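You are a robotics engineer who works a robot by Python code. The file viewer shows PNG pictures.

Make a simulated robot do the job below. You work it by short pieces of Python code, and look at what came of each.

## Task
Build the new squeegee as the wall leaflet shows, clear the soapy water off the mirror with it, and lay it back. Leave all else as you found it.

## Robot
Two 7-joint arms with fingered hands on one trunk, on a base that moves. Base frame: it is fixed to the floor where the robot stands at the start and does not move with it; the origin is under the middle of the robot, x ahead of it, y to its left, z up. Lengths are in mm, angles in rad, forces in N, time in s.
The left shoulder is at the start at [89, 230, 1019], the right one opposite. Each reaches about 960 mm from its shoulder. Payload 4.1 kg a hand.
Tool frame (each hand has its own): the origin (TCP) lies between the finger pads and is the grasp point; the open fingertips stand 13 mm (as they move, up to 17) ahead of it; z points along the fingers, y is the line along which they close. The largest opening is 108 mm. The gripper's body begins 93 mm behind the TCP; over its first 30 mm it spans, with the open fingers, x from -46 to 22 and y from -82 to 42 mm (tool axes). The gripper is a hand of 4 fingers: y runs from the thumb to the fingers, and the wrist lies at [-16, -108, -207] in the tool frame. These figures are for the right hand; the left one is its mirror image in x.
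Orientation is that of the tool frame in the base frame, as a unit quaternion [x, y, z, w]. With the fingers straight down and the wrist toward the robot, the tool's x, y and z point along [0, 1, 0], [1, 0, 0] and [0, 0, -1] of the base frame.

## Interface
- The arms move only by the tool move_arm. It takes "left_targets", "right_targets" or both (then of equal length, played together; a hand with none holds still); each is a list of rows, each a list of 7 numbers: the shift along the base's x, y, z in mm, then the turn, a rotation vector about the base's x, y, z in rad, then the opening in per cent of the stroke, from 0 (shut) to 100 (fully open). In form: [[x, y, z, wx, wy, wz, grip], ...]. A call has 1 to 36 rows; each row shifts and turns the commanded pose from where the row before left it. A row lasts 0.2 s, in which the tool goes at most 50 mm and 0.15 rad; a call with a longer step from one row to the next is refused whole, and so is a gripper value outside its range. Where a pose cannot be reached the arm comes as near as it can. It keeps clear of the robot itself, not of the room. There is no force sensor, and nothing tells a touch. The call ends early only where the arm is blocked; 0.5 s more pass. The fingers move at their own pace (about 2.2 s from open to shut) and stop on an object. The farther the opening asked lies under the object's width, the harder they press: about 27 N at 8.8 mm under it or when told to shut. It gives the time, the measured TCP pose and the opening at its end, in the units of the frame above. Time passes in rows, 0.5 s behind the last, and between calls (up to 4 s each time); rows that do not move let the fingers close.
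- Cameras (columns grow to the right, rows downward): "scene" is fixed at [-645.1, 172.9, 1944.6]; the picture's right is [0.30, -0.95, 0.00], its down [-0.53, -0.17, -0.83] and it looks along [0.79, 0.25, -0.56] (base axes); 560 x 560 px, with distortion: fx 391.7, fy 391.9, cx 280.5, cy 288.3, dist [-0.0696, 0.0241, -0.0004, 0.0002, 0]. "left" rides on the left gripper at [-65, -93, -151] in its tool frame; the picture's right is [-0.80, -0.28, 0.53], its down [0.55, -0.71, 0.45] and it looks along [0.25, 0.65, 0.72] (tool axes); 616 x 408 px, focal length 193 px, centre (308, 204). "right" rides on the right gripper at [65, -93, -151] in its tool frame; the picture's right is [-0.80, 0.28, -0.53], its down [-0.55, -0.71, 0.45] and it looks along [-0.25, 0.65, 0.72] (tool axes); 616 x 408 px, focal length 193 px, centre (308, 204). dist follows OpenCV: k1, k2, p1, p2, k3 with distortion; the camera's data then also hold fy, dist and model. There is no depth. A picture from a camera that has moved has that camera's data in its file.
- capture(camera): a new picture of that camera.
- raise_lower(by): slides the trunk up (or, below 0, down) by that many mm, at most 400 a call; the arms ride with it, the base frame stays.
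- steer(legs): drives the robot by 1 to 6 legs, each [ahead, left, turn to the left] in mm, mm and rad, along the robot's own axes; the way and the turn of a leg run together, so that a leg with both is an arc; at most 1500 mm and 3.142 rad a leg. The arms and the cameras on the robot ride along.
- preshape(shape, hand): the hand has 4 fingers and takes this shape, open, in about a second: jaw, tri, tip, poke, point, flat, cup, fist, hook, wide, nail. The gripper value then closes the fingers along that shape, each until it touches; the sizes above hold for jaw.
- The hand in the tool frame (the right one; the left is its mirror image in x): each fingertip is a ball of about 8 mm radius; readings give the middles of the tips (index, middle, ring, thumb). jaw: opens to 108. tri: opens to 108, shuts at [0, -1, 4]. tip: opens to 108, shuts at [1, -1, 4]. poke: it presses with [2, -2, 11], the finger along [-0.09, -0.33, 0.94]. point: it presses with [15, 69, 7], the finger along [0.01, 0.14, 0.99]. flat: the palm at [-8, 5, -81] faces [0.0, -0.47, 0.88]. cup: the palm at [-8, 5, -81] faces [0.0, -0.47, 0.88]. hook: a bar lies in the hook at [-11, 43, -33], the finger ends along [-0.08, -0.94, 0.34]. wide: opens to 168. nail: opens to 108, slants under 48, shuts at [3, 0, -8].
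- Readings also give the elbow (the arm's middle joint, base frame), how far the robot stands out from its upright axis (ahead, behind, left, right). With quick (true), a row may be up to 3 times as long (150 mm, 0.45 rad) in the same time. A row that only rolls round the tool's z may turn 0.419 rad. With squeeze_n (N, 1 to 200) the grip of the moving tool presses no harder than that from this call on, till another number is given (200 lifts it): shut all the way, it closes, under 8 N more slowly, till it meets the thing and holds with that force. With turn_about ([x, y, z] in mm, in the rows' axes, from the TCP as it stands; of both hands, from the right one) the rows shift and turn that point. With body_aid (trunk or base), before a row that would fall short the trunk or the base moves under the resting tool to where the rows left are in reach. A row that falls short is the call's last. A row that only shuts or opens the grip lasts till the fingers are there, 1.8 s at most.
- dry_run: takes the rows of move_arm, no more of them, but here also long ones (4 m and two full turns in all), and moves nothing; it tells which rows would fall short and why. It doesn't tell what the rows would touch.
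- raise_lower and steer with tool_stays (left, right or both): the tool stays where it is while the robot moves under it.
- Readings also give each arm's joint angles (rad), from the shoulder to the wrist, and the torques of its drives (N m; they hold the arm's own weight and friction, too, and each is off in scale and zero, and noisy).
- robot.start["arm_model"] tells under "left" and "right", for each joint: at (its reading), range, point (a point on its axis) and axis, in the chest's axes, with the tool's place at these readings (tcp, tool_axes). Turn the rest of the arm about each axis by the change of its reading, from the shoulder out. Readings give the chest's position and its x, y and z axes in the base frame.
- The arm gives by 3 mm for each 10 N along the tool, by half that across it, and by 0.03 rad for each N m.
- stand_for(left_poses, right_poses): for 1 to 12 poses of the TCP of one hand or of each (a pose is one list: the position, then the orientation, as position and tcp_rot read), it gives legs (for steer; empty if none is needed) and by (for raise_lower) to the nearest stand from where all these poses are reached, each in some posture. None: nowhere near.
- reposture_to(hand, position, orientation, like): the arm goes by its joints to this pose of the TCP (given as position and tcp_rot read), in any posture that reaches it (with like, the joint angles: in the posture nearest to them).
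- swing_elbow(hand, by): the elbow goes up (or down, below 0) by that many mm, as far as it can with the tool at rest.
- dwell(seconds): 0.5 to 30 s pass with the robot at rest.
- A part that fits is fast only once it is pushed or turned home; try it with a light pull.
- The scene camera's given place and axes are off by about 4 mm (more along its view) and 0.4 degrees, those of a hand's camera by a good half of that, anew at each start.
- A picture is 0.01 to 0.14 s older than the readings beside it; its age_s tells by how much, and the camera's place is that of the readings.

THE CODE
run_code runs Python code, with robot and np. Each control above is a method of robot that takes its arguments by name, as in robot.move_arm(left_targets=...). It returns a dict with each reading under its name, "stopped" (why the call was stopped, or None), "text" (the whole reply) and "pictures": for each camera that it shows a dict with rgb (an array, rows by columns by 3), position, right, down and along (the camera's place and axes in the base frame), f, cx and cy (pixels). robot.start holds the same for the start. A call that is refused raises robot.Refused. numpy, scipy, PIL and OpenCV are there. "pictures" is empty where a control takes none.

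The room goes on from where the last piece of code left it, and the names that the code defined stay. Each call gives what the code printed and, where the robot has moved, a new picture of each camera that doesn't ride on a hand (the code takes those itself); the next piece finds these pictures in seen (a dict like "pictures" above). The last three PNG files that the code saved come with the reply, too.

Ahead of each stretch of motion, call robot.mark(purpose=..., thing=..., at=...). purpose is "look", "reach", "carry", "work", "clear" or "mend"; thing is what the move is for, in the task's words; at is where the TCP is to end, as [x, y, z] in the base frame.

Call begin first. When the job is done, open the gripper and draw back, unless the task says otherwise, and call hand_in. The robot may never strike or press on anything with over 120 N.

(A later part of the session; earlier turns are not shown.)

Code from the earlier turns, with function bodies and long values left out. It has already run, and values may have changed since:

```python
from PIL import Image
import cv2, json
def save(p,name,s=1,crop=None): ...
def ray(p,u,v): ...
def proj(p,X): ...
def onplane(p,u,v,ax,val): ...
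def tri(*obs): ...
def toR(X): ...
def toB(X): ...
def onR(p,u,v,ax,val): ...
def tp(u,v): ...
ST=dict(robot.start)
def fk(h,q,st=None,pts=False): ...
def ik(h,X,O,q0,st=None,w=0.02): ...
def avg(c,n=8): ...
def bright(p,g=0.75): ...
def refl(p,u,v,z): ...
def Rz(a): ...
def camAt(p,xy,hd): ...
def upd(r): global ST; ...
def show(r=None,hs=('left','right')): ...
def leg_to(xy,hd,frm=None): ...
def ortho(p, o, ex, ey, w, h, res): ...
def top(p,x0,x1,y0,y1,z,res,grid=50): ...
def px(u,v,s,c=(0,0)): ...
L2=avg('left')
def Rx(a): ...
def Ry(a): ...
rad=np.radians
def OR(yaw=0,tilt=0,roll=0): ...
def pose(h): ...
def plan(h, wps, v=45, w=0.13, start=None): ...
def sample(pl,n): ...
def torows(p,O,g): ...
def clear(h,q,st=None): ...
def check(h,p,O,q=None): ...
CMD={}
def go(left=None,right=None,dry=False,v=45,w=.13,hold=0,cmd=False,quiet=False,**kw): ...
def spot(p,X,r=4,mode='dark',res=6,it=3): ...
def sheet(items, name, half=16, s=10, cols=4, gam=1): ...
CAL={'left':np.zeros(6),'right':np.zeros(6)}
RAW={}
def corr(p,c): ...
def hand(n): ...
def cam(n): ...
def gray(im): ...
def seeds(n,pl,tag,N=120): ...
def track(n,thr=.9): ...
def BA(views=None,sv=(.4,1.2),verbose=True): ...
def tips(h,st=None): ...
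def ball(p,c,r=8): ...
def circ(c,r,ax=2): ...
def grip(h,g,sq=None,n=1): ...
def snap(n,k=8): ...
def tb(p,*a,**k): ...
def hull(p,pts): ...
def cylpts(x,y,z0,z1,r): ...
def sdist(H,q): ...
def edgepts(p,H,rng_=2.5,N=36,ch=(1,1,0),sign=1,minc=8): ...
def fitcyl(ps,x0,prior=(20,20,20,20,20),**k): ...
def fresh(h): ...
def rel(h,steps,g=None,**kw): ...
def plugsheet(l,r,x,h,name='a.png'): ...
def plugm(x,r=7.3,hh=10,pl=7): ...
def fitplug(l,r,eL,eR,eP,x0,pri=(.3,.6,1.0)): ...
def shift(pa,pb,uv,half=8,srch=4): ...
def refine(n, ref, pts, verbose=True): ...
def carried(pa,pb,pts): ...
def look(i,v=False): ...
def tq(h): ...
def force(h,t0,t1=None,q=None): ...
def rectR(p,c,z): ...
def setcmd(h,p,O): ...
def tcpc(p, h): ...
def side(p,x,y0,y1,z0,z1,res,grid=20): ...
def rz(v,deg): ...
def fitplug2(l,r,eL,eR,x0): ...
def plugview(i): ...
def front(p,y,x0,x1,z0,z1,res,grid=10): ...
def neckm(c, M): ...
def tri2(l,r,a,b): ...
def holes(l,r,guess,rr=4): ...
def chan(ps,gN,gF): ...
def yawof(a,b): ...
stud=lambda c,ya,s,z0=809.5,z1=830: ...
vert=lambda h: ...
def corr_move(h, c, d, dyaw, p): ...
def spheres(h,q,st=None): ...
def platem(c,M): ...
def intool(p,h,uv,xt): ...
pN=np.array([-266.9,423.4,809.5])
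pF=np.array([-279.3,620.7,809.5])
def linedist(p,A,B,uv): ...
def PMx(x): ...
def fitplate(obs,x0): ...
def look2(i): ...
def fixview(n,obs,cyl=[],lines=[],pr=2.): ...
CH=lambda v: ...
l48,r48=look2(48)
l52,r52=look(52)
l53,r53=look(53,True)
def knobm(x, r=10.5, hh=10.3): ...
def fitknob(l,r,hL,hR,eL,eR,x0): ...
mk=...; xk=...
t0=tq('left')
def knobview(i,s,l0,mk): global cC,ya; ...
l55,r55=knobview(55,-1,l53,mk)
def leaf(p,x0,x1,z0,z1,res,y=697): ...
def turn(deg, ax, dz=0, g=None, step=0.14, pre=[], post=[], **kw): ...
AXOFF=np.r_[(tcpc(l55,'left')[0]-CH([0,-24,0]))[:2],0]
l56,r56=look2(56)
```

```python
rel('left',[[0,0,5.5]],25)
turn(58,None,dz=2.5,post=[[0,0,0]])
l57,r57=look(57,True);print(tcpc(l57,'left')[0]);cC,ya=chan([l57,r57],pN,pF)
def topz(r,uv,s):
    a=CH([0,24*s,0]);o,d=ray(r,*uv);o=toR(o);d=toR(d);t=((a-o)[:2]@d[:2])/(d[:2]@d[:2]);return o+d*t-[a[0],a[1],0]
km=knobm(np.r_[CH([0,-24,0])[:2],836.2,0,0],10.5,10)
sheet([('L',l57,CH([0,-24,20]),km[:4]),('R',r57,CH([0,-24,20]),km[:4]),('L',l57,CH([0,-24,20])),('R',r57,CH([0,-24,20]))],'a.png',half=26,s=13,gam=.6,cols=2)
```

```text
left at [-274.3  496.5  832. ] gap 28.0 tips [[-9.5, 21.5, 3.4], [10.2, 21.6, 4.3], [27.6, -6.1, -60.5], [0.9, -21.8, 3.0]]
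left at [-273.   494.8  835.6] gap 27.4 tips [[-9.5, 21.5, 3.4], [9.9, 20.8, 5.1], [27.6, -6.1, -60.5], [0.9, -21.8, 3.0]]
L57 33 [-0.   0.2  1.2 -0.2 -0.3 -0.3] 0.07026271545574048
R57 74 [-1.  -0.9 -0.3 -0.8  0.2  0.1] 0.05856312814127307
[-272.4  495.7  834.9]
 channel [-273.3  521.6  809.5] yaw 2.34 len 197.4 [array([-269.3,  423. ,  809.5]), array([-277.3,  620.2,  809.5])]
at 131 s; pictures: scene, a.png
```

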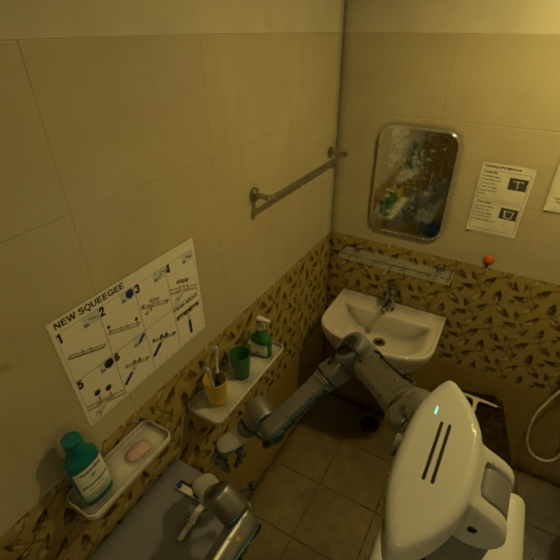

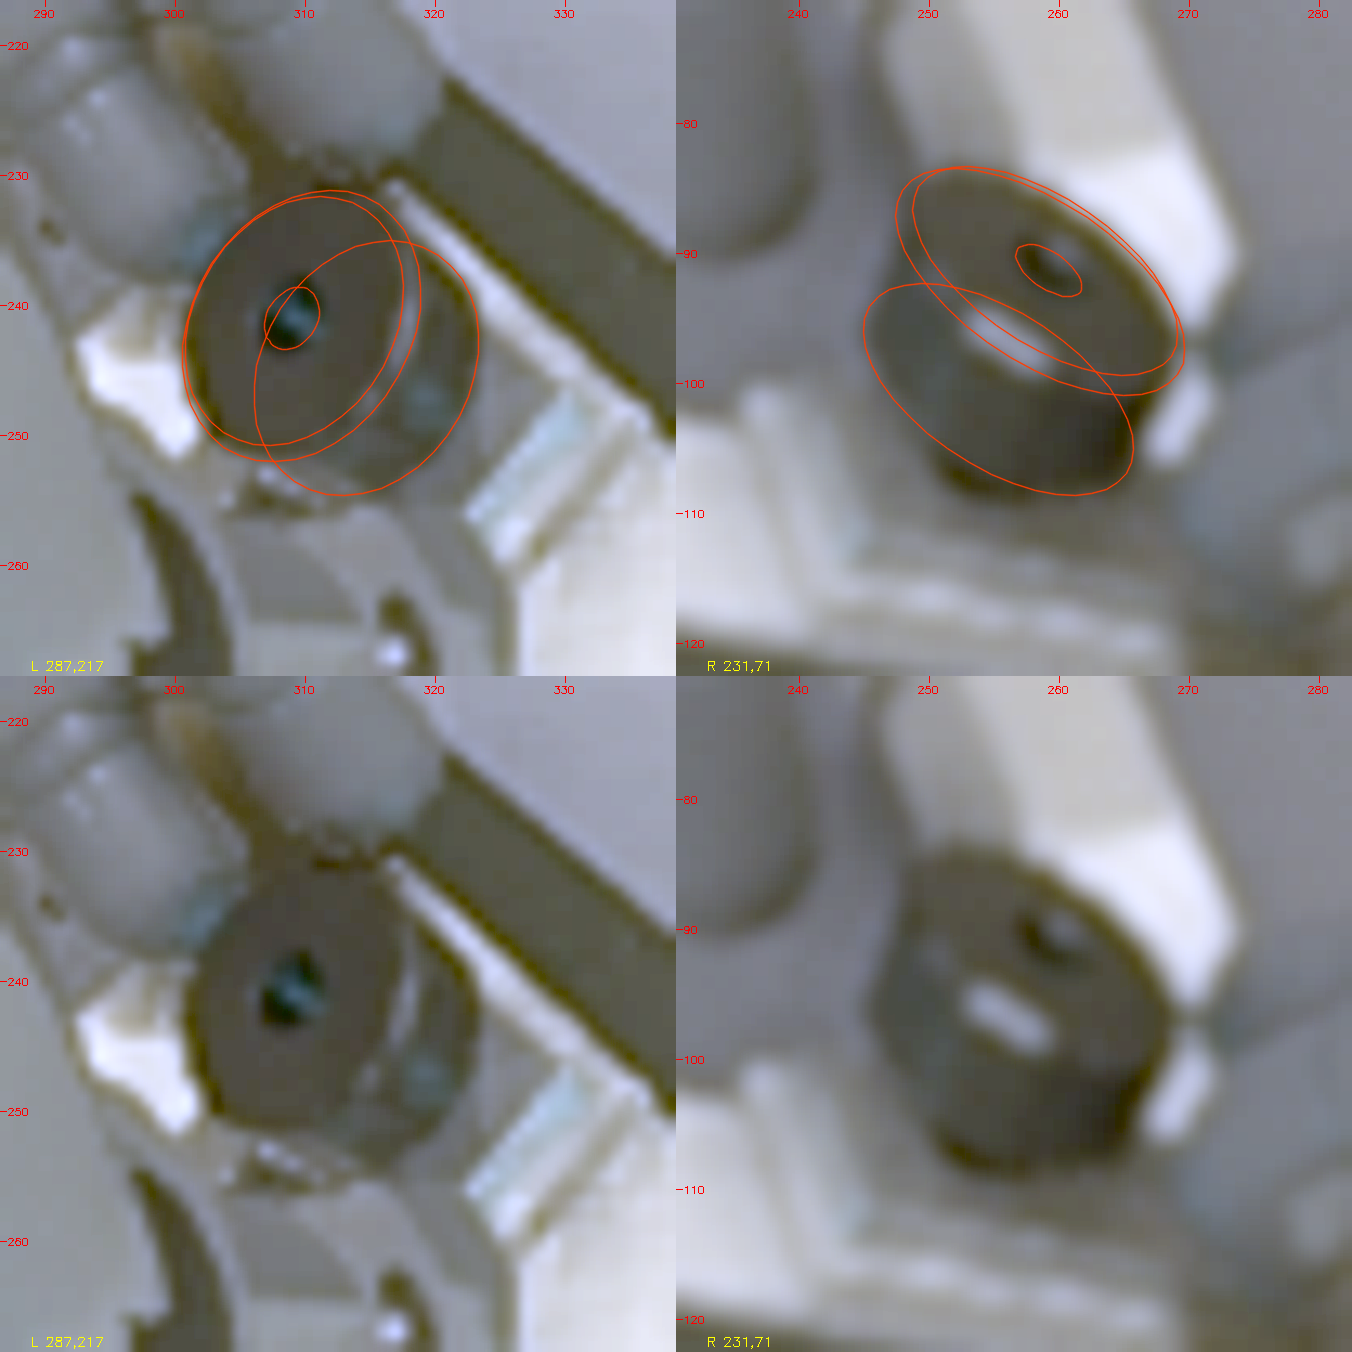

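```python
ax=CH([0,-24,0]);print(ax,tri2(l57,r57,(309.1,240.8),(259.4,90.8)))
OFFT=np.array([.55,-1.75,0])   # TCP from the knob's axis at yaw 0
def arc(ax,y0,y1,z0,z1,g,n=None):
    n=n or int(np.ceil(abs(y1-y0)/12))
    return [(np.r_[(ax+rz(OFFT,y))[:2],z],OR(y,4),g) for y,z in zip(np.linspace(y0,y1,n+1)[1:],np.linspace(z0,z1,n+1)[1:])]
setcmd('left',tcpc(l57,'left')[0],OR(-20,4))
for y in(45,60,75): 
    print(y);go(left=arc(ax,-20,y,835,835,25),cmd=True,dry=True)
go(left=arc(ax,-20,-110,835,835,25),cmd=True,dry=True)
```

```text
[-272.3  497.6  809.5] (array([-272. ,  497.3,  836.8]), 0.21)
45
left model end q [0.85, -0.24, -1.2, 0.97, 0.08, -1.8, 2.05] err 0.0 elbow [-493.  239. 1060.] min clear (49, 'fing', 'table', [-271.0, 497.0, 835.0])
9 rows ['every row is in reach']
60
left model end q [0.92, -0.36, -1.12, 0.73, 0.14, -1.84, 2.22] err 0.0 elbow [-449.  233. 1085.] min clear (49, 'fing', 'table', [-271.0, 497.0, 835.0])
11 rows ['every row is in reach']
75
left model end q [1.19, -0.4, -1.52, 0.51, 0.87, -1.77, 2.55] err 0.005 elbow [-414.  253. 1145.] min clear (26, 'cam', 'cupshelf', [-270.0, 498.0, 835.0])
13 rows ["left hand would fall short: row 13 (row 13: the arm would meet the robot's body; short by 0.0 mm and 0.052 rad; the last pose is in reach with the trunk moved by -150.0 mm; with body_aid the robot looks for a place from which the rows are in reach)"]
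left model end q [1.57, 0.06, -2.57, 1.02, 0.69, 0.7, 0.85] err 0.0 elbow [-546.  368. 1270.] min clear (-7, 'wrist', 'soap', [-274.0, 498.0, 835.0])
13 rows ['every row is in reach']
at 131 s; pictures: scene
```

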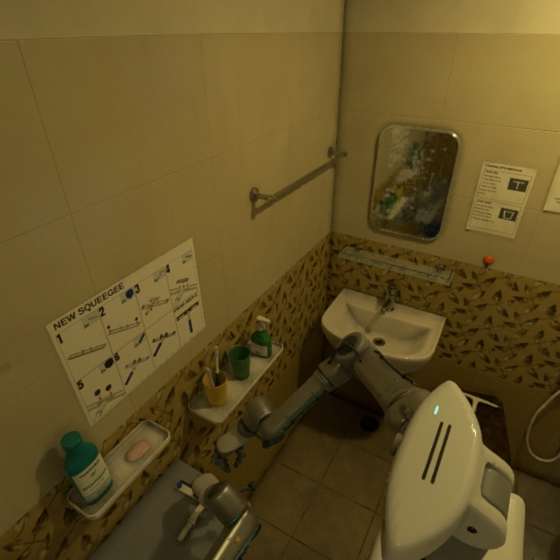

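```python
go(left=arc(ax,-20,50,835,835.2,25),cmd=True,w=.145,hold=1)
l58,r58=look(58,True);print(tcpc(l58,'left')[0])
sheet([('L',l58,(312,243)),('L57',l57,(312,243))],'b.png',half=26,s=11,gam=.6,cols=2)
```

```text
left at [-270.9  497.9  834.3] err [-0.3  1.  -0.9] rot err deg [-0.1 -0.2 -0.2] gap 27.4 q [0.993, -0.188, -1.389, 1.011, 0.4, -1.829, 2.272] clear (52, 'fing', 'table')
["left joints allow a turn about the tool's z of: [2.269, -0.175]"]
L58 102 [ 0.3 -0.5  0.7 -0.1  1.8  0.9] 0.052864281930602885
R58 84 [-2.  -0.4 -0.5 -1.2 -1.   0.9] 0.06550582971371455
[-271.7  498.6  834.6]
at 133 s; pictures: scene, b.png
```

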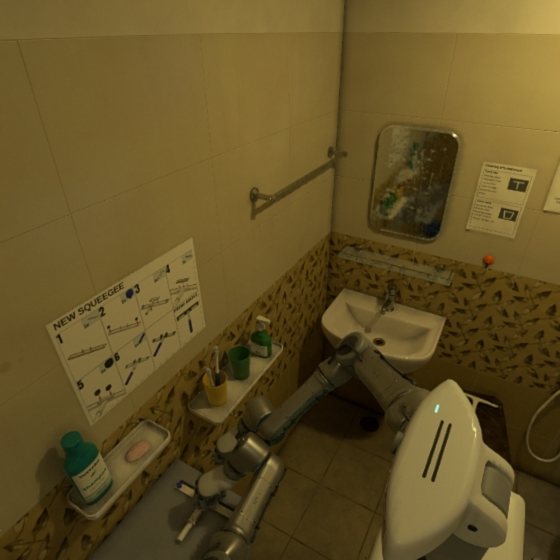

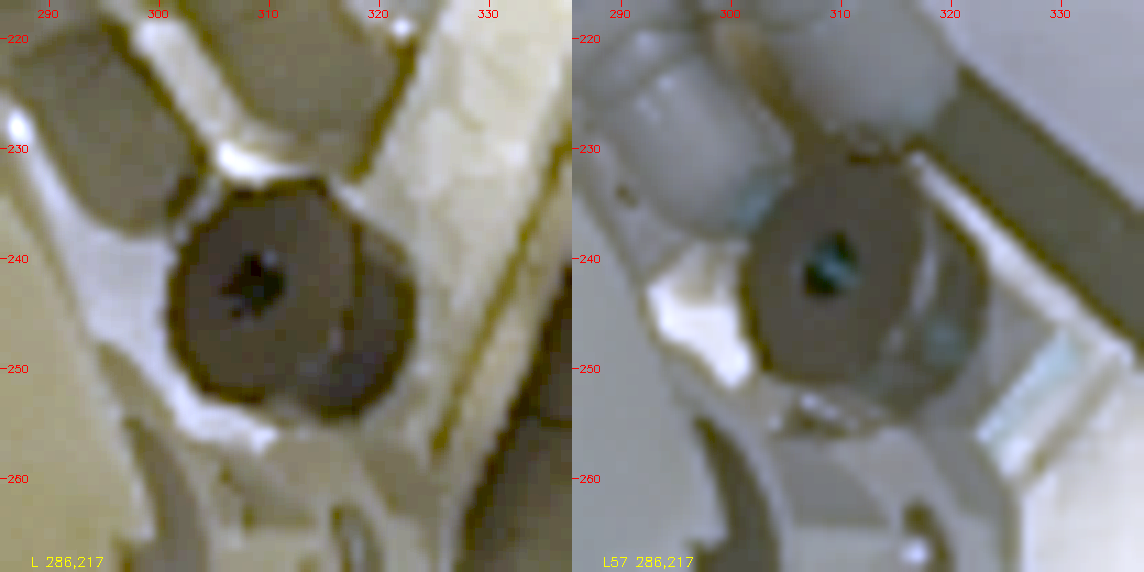

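```python
CMD['left']=(CMD['left'][0]+[.6,-.8,0],CMD['left'][1])
rel('left',[[.6,-.8,0]],0,squeeze_n=27)
t0=tq('left');z0=pose('left')[0][2]
rel('left',[[0,0,-3],[0,0,-3],[0,0,-3],[0,0,-3],[0,0,0]])
print('force',force('left',t0))
l59,r59=look(59,True);print(tcpc(l59,'left')[0]);cC,ya=chan([l59,r59],pN,pF)
km=knobm(np.r_[CH([0,-24,0])[:2],836.4,0,0],10.5,10)
sheet([('L',l59,CH([0,-24,20]),km[:4]),('R',r59,CH([0,-24,20]),km[:4])],'a.png',half=26,s=13,gam=.6,cols=2)
```

```text
left at [-270.3  496.9  834.2] gap 14.7 tips [[-10.1, 11.2, 3.7], [10.6, 14.7, 3.8], [27.3, -5.9, -68.7], [0.2, -14.6, 2.3]]
left at [-269.7  496.2  831. ] gap 15.3 tips [[-10.0, 10.9, 3.6], [12.5, 14.1, 3.7], [26.3, -4.7, -70.4], [-0.2, -13.0, 0.9]]
force [ 1.8 -2.5 15.1]
L59 104 [-0.2  0.7  0.9  0.7 -0.7  0. ] 0.060719195256240255
R59 83 [-1.9 -0.4 -0.4  0.3 -0.3  0. ] 0.07032340692858696
[-270.3  497.1  830.4]
 channel [-274.9  520.2  809.5] yaw 2.89 len 197.9 [array([-269.9,  421.4,  809.5]), array([-279.9,  619. ,  809.5])]
at 136 s; pictures: scene, a.png
```

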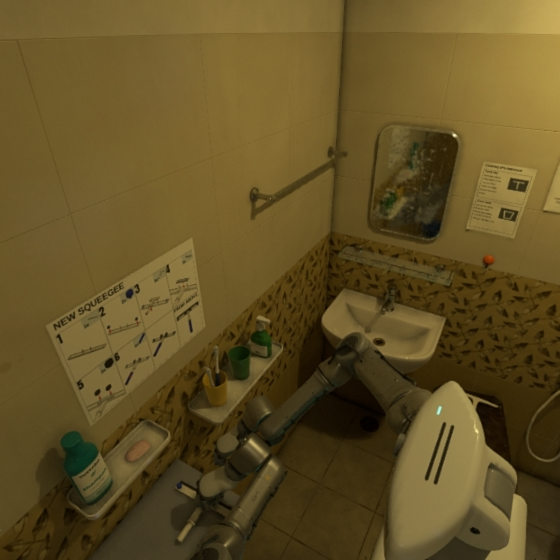

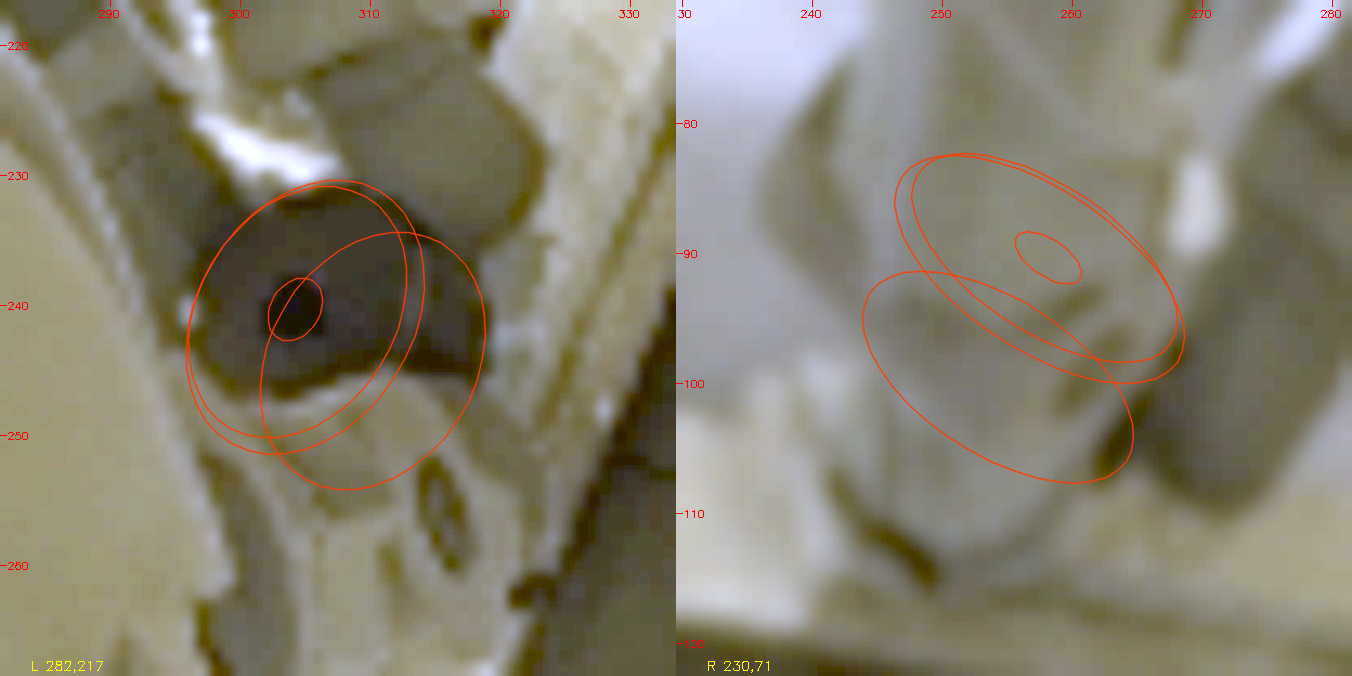

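```python
rel('left',[[0,0,11]],25)
rel('left',[[-.8,-2,1.6],[0,0,0]])
def centre(i,s,show=True):
    global cC,ya
    l,r=look(i);cC,ya=chan([l,r],pN,pF);ax=CH([0,24*s,0]);p,O=tcpc(l,'left');y=np.degrees(np.arctan2(-O[0,1],O[1,1]))
    d=(ax+rz(OFFT,y)-p)[:2];print('tcp',p,'yaw',round(y,1),'off',d)
    if show:
        km=knobm(np.r_[ax[:2],KZ,0,0],10.5,10);sheet([('L',l,CH([0,24*s,20]),km[:4]),('R',r,CH([0,24*s,20]),km[:4])],'a.png',half=26,s=13,gam=.6,cols=2)
    return l,r,ax,d
KZ=836.4
l60,r60,ax,d=centre(60,-1)
```

```text
left at [-271.4  497.2  833.9] gap 20.9 tips [[-10.2, 13.0, 3.9], [12.4, 17.4, 4.9], [26.3, -4.7, -70.4], [0.0, -16.0, 1.1]]
left at [-271.5  494.7  836.5] gap 27.4 tips [[-9.5, 20.4, 3.5], [9.2, 20.9, 4.1], [27.6, -8.2, -60.5], [1.3, -21.4, 3.2]]
 channel [-275.3  519.9  809.5] yaw 2.94 len 196.5 [array([-270.2,  421.8,  809.5]), array([-280.3,  618. ,  809.5])]
tcp [-272.8  495.4  836. ] yaw 49.6 off [ 0.4 -0.2]
at 138 s; pictures: scene, a.png
```

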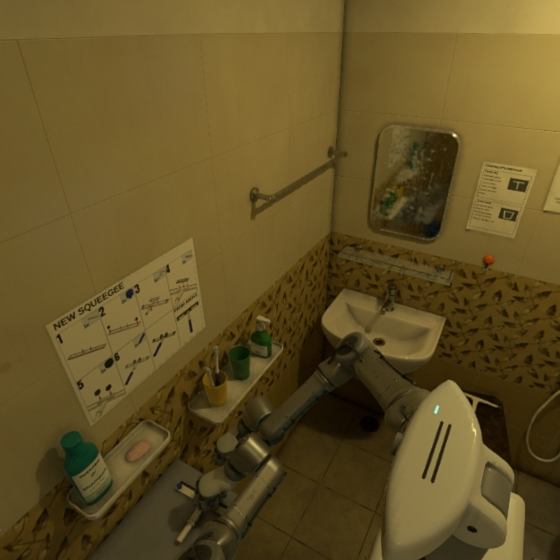

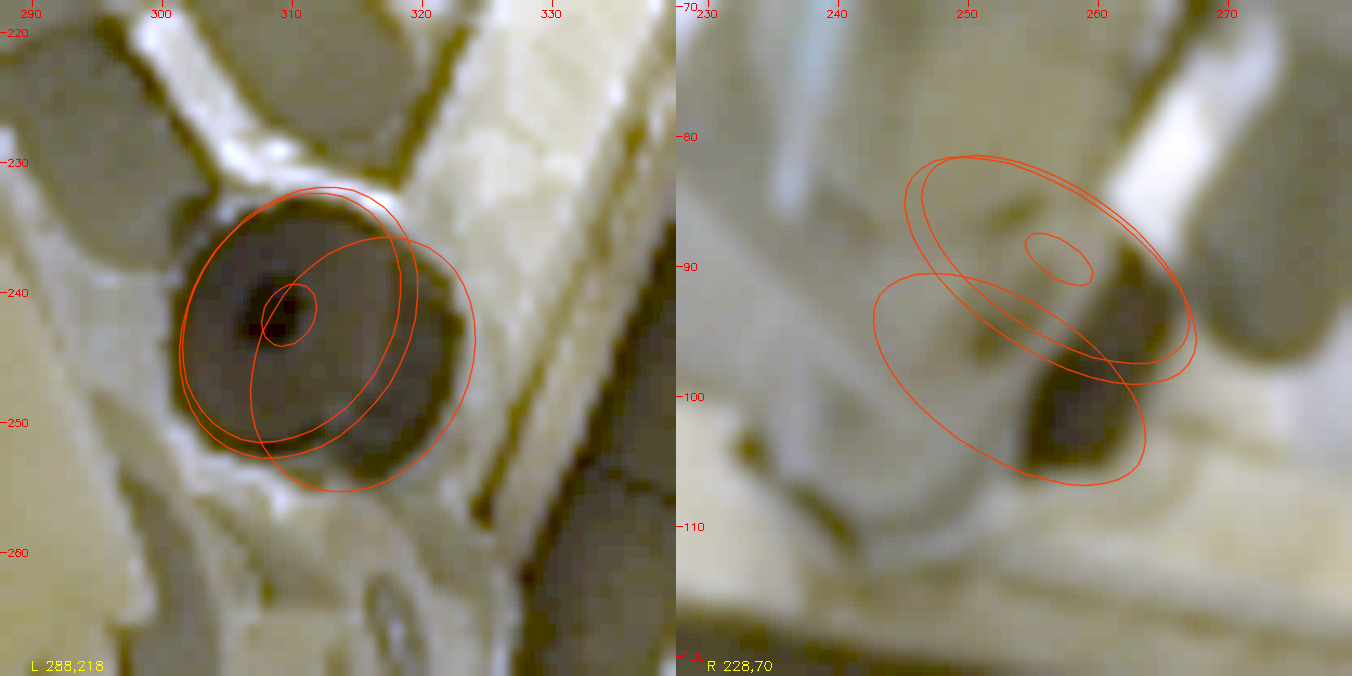

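```python
def stroke(ax,z,y0=50,y1=-72,back=-20,press=2.,drop=.8,sq=12):
    # the hand stands open around the nut at yaw y0; commanded pose = CMD
    grip('left',0,sq)
    t0=tq('left')
    W=[(CMD['left'][0]+[0,0,-press],None,0,press)]+arc(ax,y0,y1,z-press,z-press-drop,0)
    go(left=W,cmd=True,w=.145,quiet=True);print('end of stroke',pose('left')[0],ST['left_fingertips'],ST['left_joint angles'])
    rel('left',[[0,0,press+drop]],25);CMD['left']=(CMD['left'][0]+[0,0,press+drop],CMD['left'][1])
    go(left=arc(ax,y1,back,z,z,25),cmd=True,w=.145,quiet=True,hold=1)
def height(r,s,g):
    # height of the nut's top from its outline in the right view
    a=CH([0,24*s,0]);x,ed=fitcyl([r],[a[0],a[1],g-9.8,g-.4,10.4],prior=(.01,.01,.01,20,.01),rng_=2);return x[3]+.4
setcmd('left',np.r_[(ax+rz(OFFT,50))[:2],836.],OR(50,4))
stroke(ax,836.)
l61,r61,ax,d=centre(61,-1)
sheet([('R57',r57,(258,97)),('R',r61,(258,97)),('L57',l57,(312,243)),('L',l61,(312,243))],'b.png',half=26,s=13,gam=.6,cols=2)
print('knob',shift(r57,r61,(258,93),9,5),'plate corner',shift(r57,r61,(242,112),7,5))
```

```text
left gap 13.2 at [-271.4  494.6  836.6] tips [[-8.7, 13.1, 4.9], [8.5, 15.2, 5.7], [26.7, -8.8, -63.5], [-0.2, -17.1, 3.6]]
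["left joints allow a turn about the tool's z of: [1.222, -2.793]"]
end of stroke [-275.7  493.5  834.4] [[-9.7, 13.1, 3.9], [10.2, 13.3, 3.7], [26.4, -4.9, -70.9], [-0.5, -14.7, 2.8]] [1.386, 0.326, -2.073, 1.403, 0.284, -0.113, 1.333]
left at [-275.6  494.3  836.2] gap 17.2 tips [[-10.1, 14.7, 4.2], [9.0, 14.1, 4.5], [26.4, -4.9, -70.9], [-0.3, -17.2, 2.8]]
["left joints allow a turn about the tool's z of: [2.269, -1.745]"]
 channel [-271.6  519.8  809.5] yaw 1.09 len 196.6 [array([-269.7,  421.6,  809.5]), array([-273.5,  618.1,  809.5])]
tcp [-272.3  493.5  835.4] yaw -20.1 off [1.1 0.5]
knob (array([-4. , -2.6]), 0.979) plate corner (array([-4. , -3.1]), 0.982)
at 146 s; pictures: scene, a.png, b.png
```

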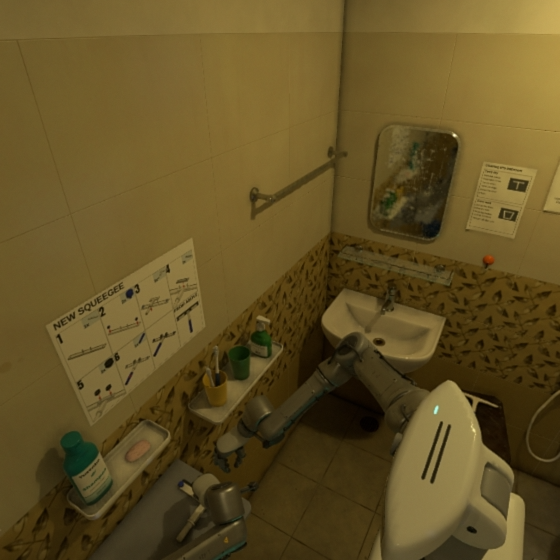

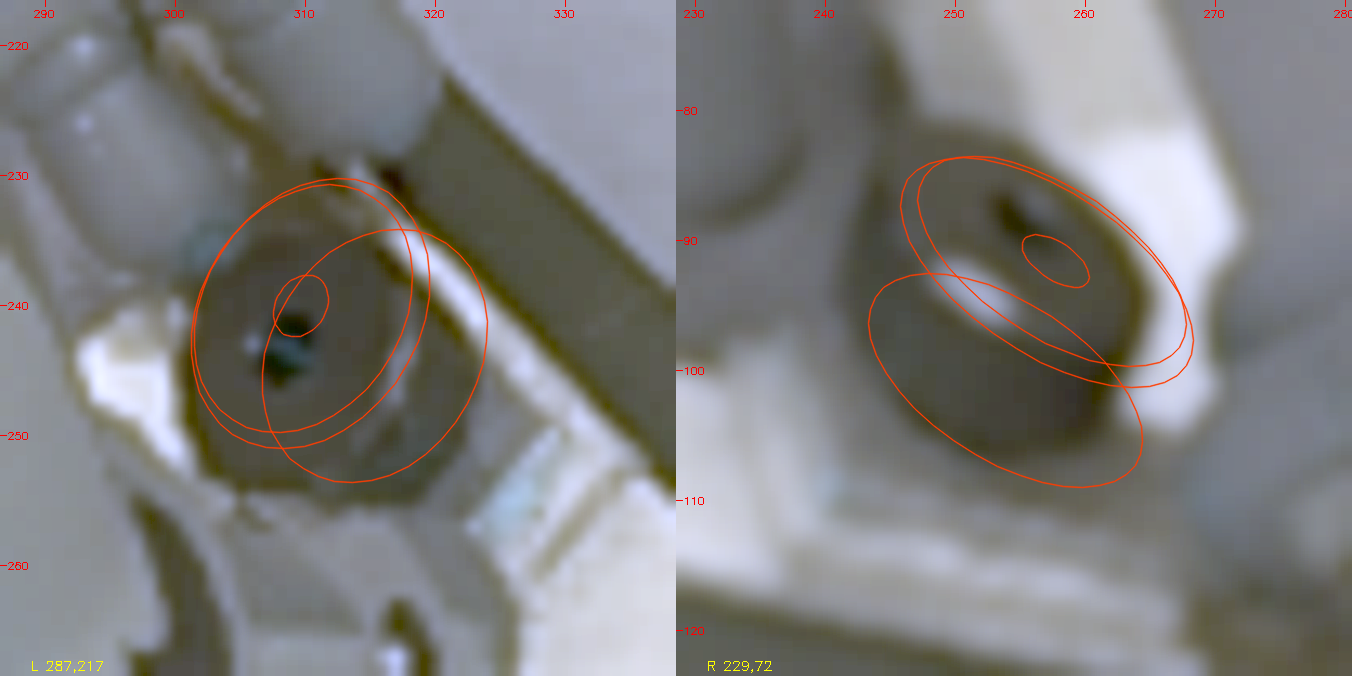

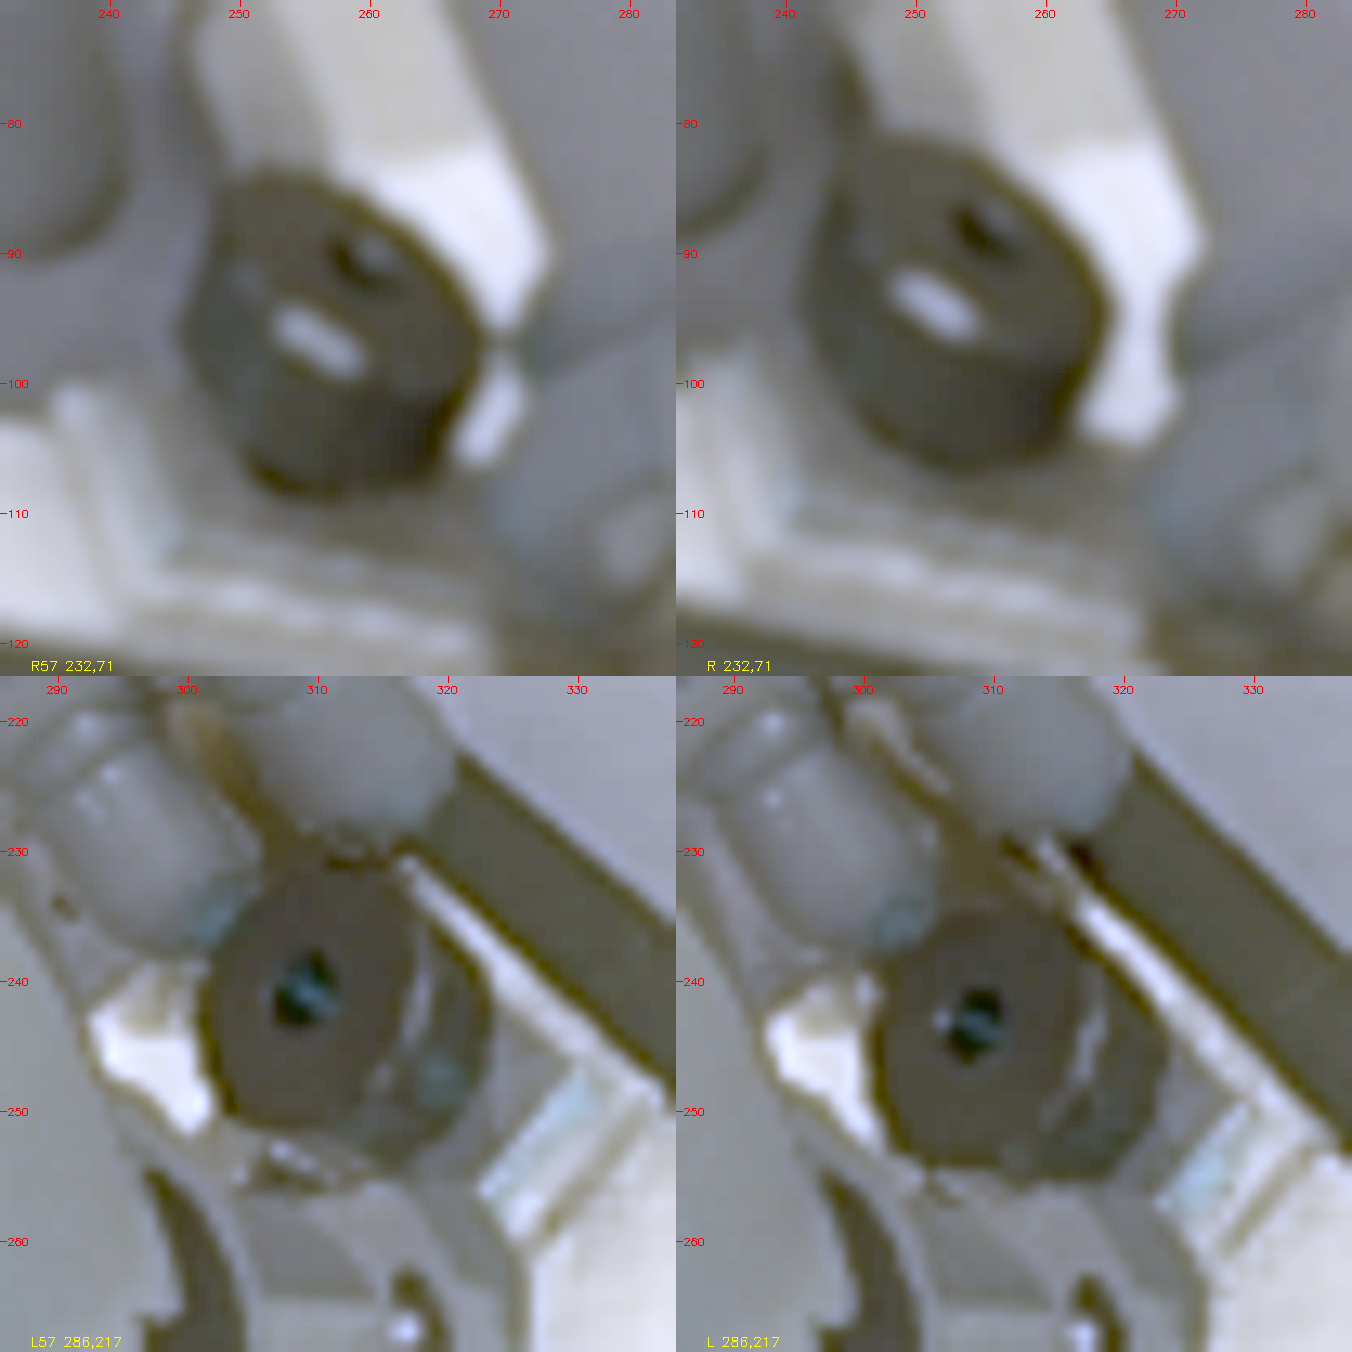

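```python
def chan(ps,gN=None,gF=None,v=True):
    global pN,pF
    o=[]
    for g in(pN,pF):
        r=ps[-1];g2=spot(r,[g[0],g[1],814],11,'blue',it=4)[1]
        x=np.r_[g2[:2],809.7,818.3,7.5]
        for k in range(2): x,ed=fitcyl(ps,x,prior=(20,20,.01,.01,.01),rng_=2.5)
        o.append(np.r_[x[:2],809.5])
    c=(o[0]+o[1])/2;ya=yawof(*o);ln=np.linalg.norm(o[1]-o[0])
    if v: print(' channel',c,'yaw',round(ya,2),'len',round(ln,1))
    if abs(ln-198)<2.5: pN,pF=o
    return c,ya
cC,ya=chan([r61]);cC,ya=chan([l61,r61]);ax=CH([0,-24,0]);print(ax,tri2(l61,r61,(308.6,243.3),(255.3,88.3)))
# card top from its far right corner
print('card corner',toR(tri((l52,328.8,240.5),(cam('L5'),407.3,217),(cam('R5'),334.5,164),(cam('L41'),431.5,212))[0]))
Image.fromarray(np.hstack([tb(p,-560,-525,440,530,806,8,10) for p in(l52,cam('L5'),cam('L11'),cam('R5'),cam('R4'))])).save('b.png')
def knob2(c,ztop,r=10.4,hb=9.8,rb=6.5,ht=14): return [circ([c[0],c[1],ztop-z],q) for z,q in((0,r-.9),(.9,r),(hb,r),(ht,rb))]
pm=platem(cC+[0,0,7.8],Rz(rad(ya)))
sheet([('R53',r53,(264,82),knob2(xk[:3],xk[2])),('R53',r53,(264,82)),('R61',r61,(254,98),knob2(ax,836)+pm),('R48',r48,(254,104),platem(np.array([-273.4,522.3,817.3]),Rz(rad(3.6))))],'a.png',half=20,s=17,gam=.5,cols=2)
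```

```text
channel [-274.7  518.7  809.5] yaw -1.1 len 198.2
 channel [-274.7  518.8  809.5] yaw -0.72 len 198.6
[-275.   494.8  809.5] (array([-273.9,  494. ,  836.8]), 0.17)
card corner [-537.4  522.5  804.2]
at 146 s; pictures: b.png, a.png
```

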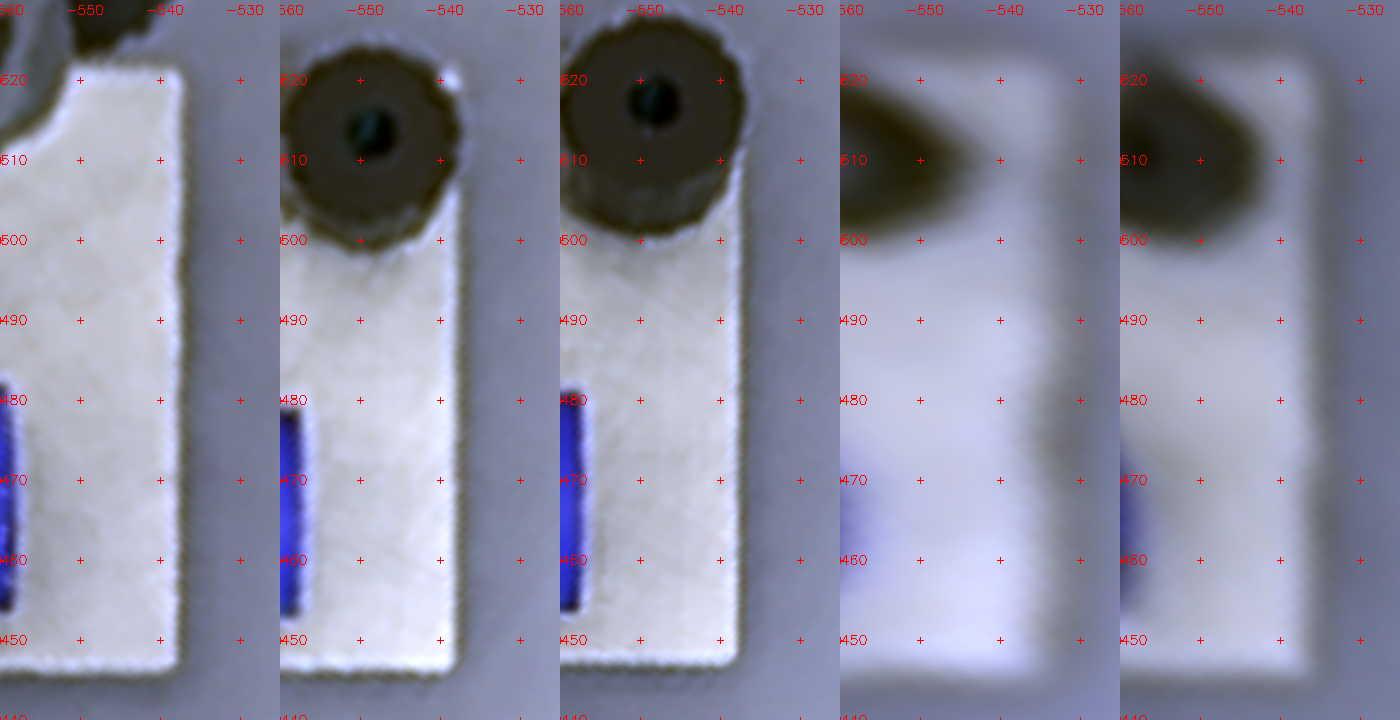

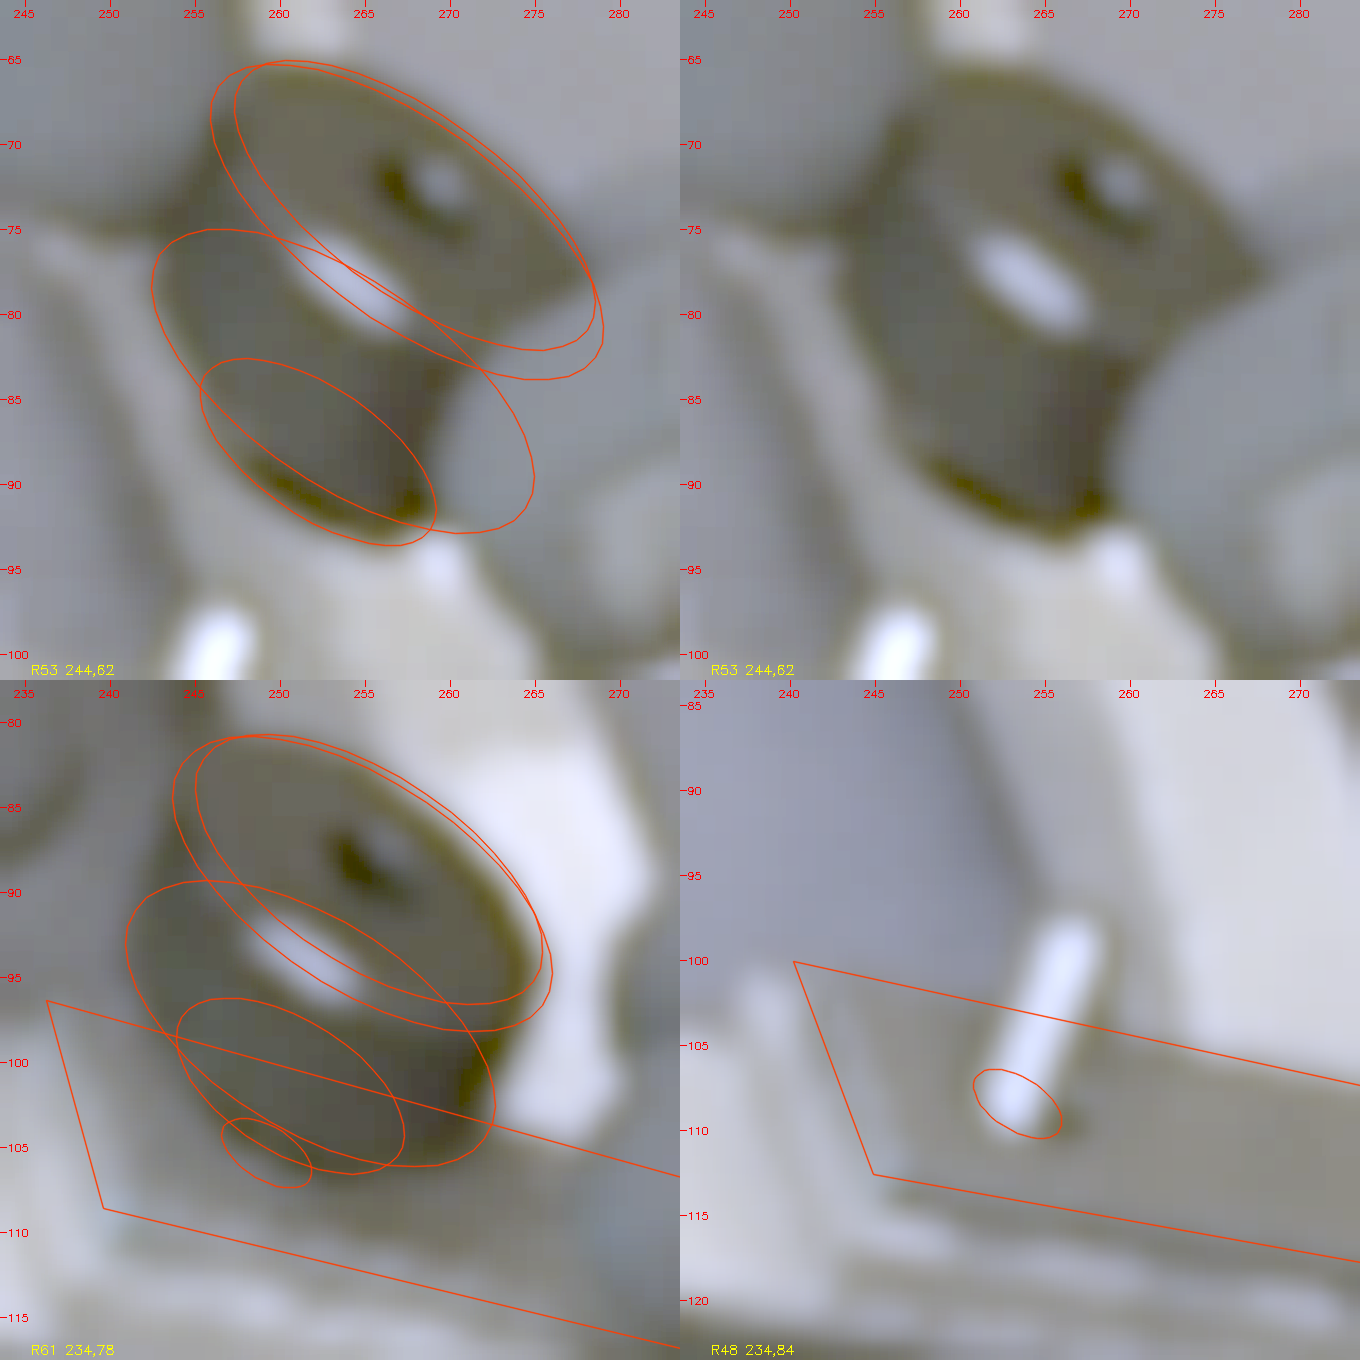

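```python
print(OFFT,KZ,cC,ya)
print(pose('left'),pose('right'))
```

```text
[ 0.6 -1.8  0. ] 836.4 [-274.7  518.8  809.5] -0.7189495633051012
(array([-272.5,  493.7,  834. ]), array([[-0.9,  0.3,  0. ],
       [ 0.3,  0.9,  0.1],
       [ 0. ,  0.1, -1. ]])) (array([-135.1,  531.3,  788.1]), array([[-0.7, -0.7, -0. ],
       [-0.7,  0.7, -0. ],
       [ 0. , -0. , -1. ]]))
at 146 s; pictures: none, as the robot has not moved
```

```python
l,r,ax,d=centre(62,-1)
print(ax,CMD['left'])
save('L62') if False else None
```

```text
 channel [-274.8  518.8  809.5] yaw -0.69 len 198.6
tcp [-272.4  493.5  835.4] yaw -20.1 off [-2.8 -0.5]
[-275.1  494.8  809.5] (array([-274.1,  494.1,  836. ]), array([[-0.9,  0.3,  0. ],
       [ 0.3,  0.9,  0.1],
       [ 0. ,  0.1, -1. ]]))
at 146 s; pictures: a.png
```

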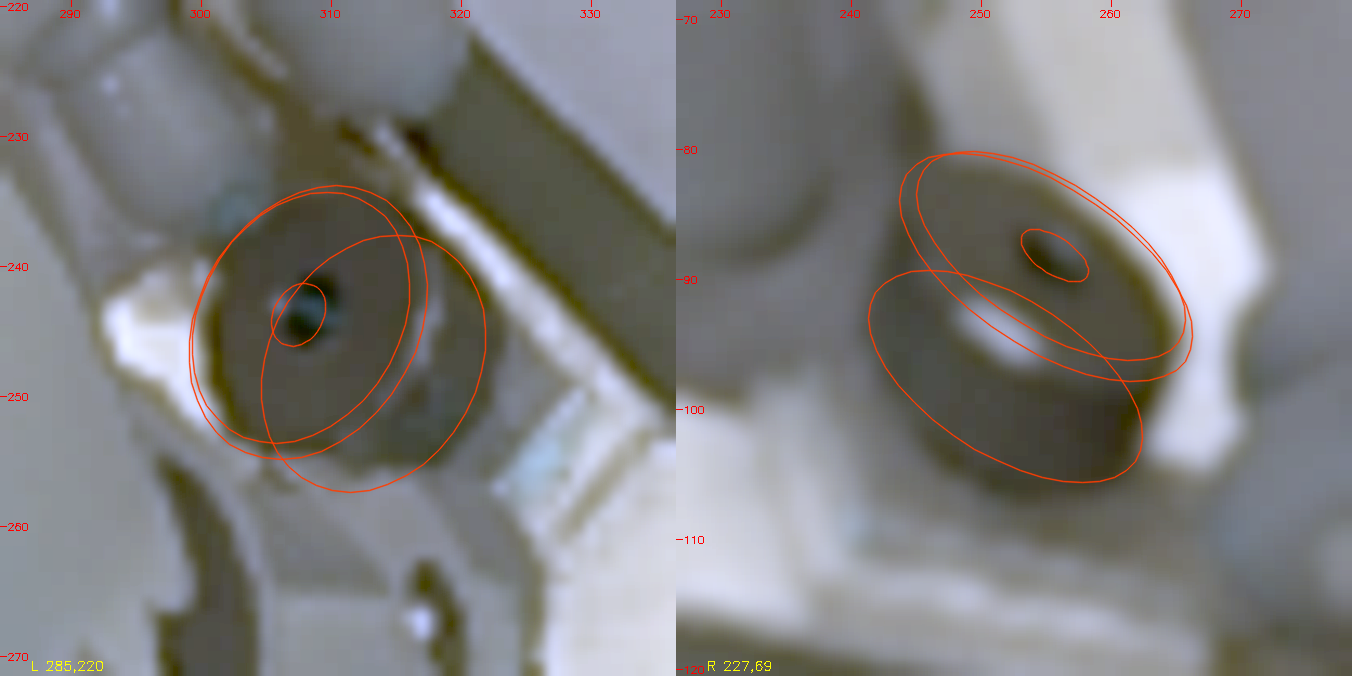

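```python
print(list(RAW.keys()))
def big(p,k=2,g=1):
    a=p['rgb'].astype(float);a=a/np.percentile(a.reshape(-1,3),97,axis=0);a=(a.clip(0,1)**g*255).astype(np.uint8)
    return cv2.resize(a,None,fx=k,fy=k,interpolation=cv2.INTER_CUBIC)
Image.fromarray(np.vstack([big(l),big(r)])).save('a.png')
sc=avg('scene');Image.fromarray(big(sc)).save('b.png')
import os;print(sorted(os.listdir('.')))
```

```text
['L4', 'R4', 'L5', 'R5', 'R6', 'L6', 'R7', 'L7', 'L8', 'R8', 'L9', 'L10', 'L11', 'L12', 'R12', 'L13', 'R13', 'L14', 'R14', 'L15', 'R15', 'L16', 'R16', 'L17', 'R17', 'L18', 'R18', 'L19', 'R19', 'L20', 'R20', 'L21', 'L22', 'L23', 'R23', 'L24', 'R24', 'L25', 'R25', 'L26', 'R26', 'L27', 'R27', 'L28', 'R28', 'L29', 'R29', 'L30', 'R30', 'L31', 'R31', 'L32', 'R32', 'L33', 'R33', 'L34', 'R34', 'L35', 'R35', 'L36', 'R36', 'L37', 'R37', 'L38', 'R38', 'L39', 'R39', 'L40', 'R40', 'L41', 'R41', 'L42', 'R42', 'L43', 'R43', 'L44', 'R44', 'L45', 'R45', 'L46', 'R46', 'L47', 'R47', 'L48', 'R48', 'L49', 'R49', 'L50', 'R50', 'L51', 'R51', 'L52', 'R52', 'L53', 'R53', 'L54', 'R54', 'L55', 'R55', 'L56', 'R56', 'L57', 'R57', 'L58', 'R58', 'L59', 'R59', 'L60', 'R60', 'L61', 'R61', 'L62', 'R62']
['.link', '.mark', '.new', '.shown', 'a.png', 'b.png', 'c.png', 'l.png', 'leaf.png', 'now.json', 'pics', 'printed.txt', 'r.png', 's.png', 't.png']
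at 146 s; pictures: a.png, b.png
```

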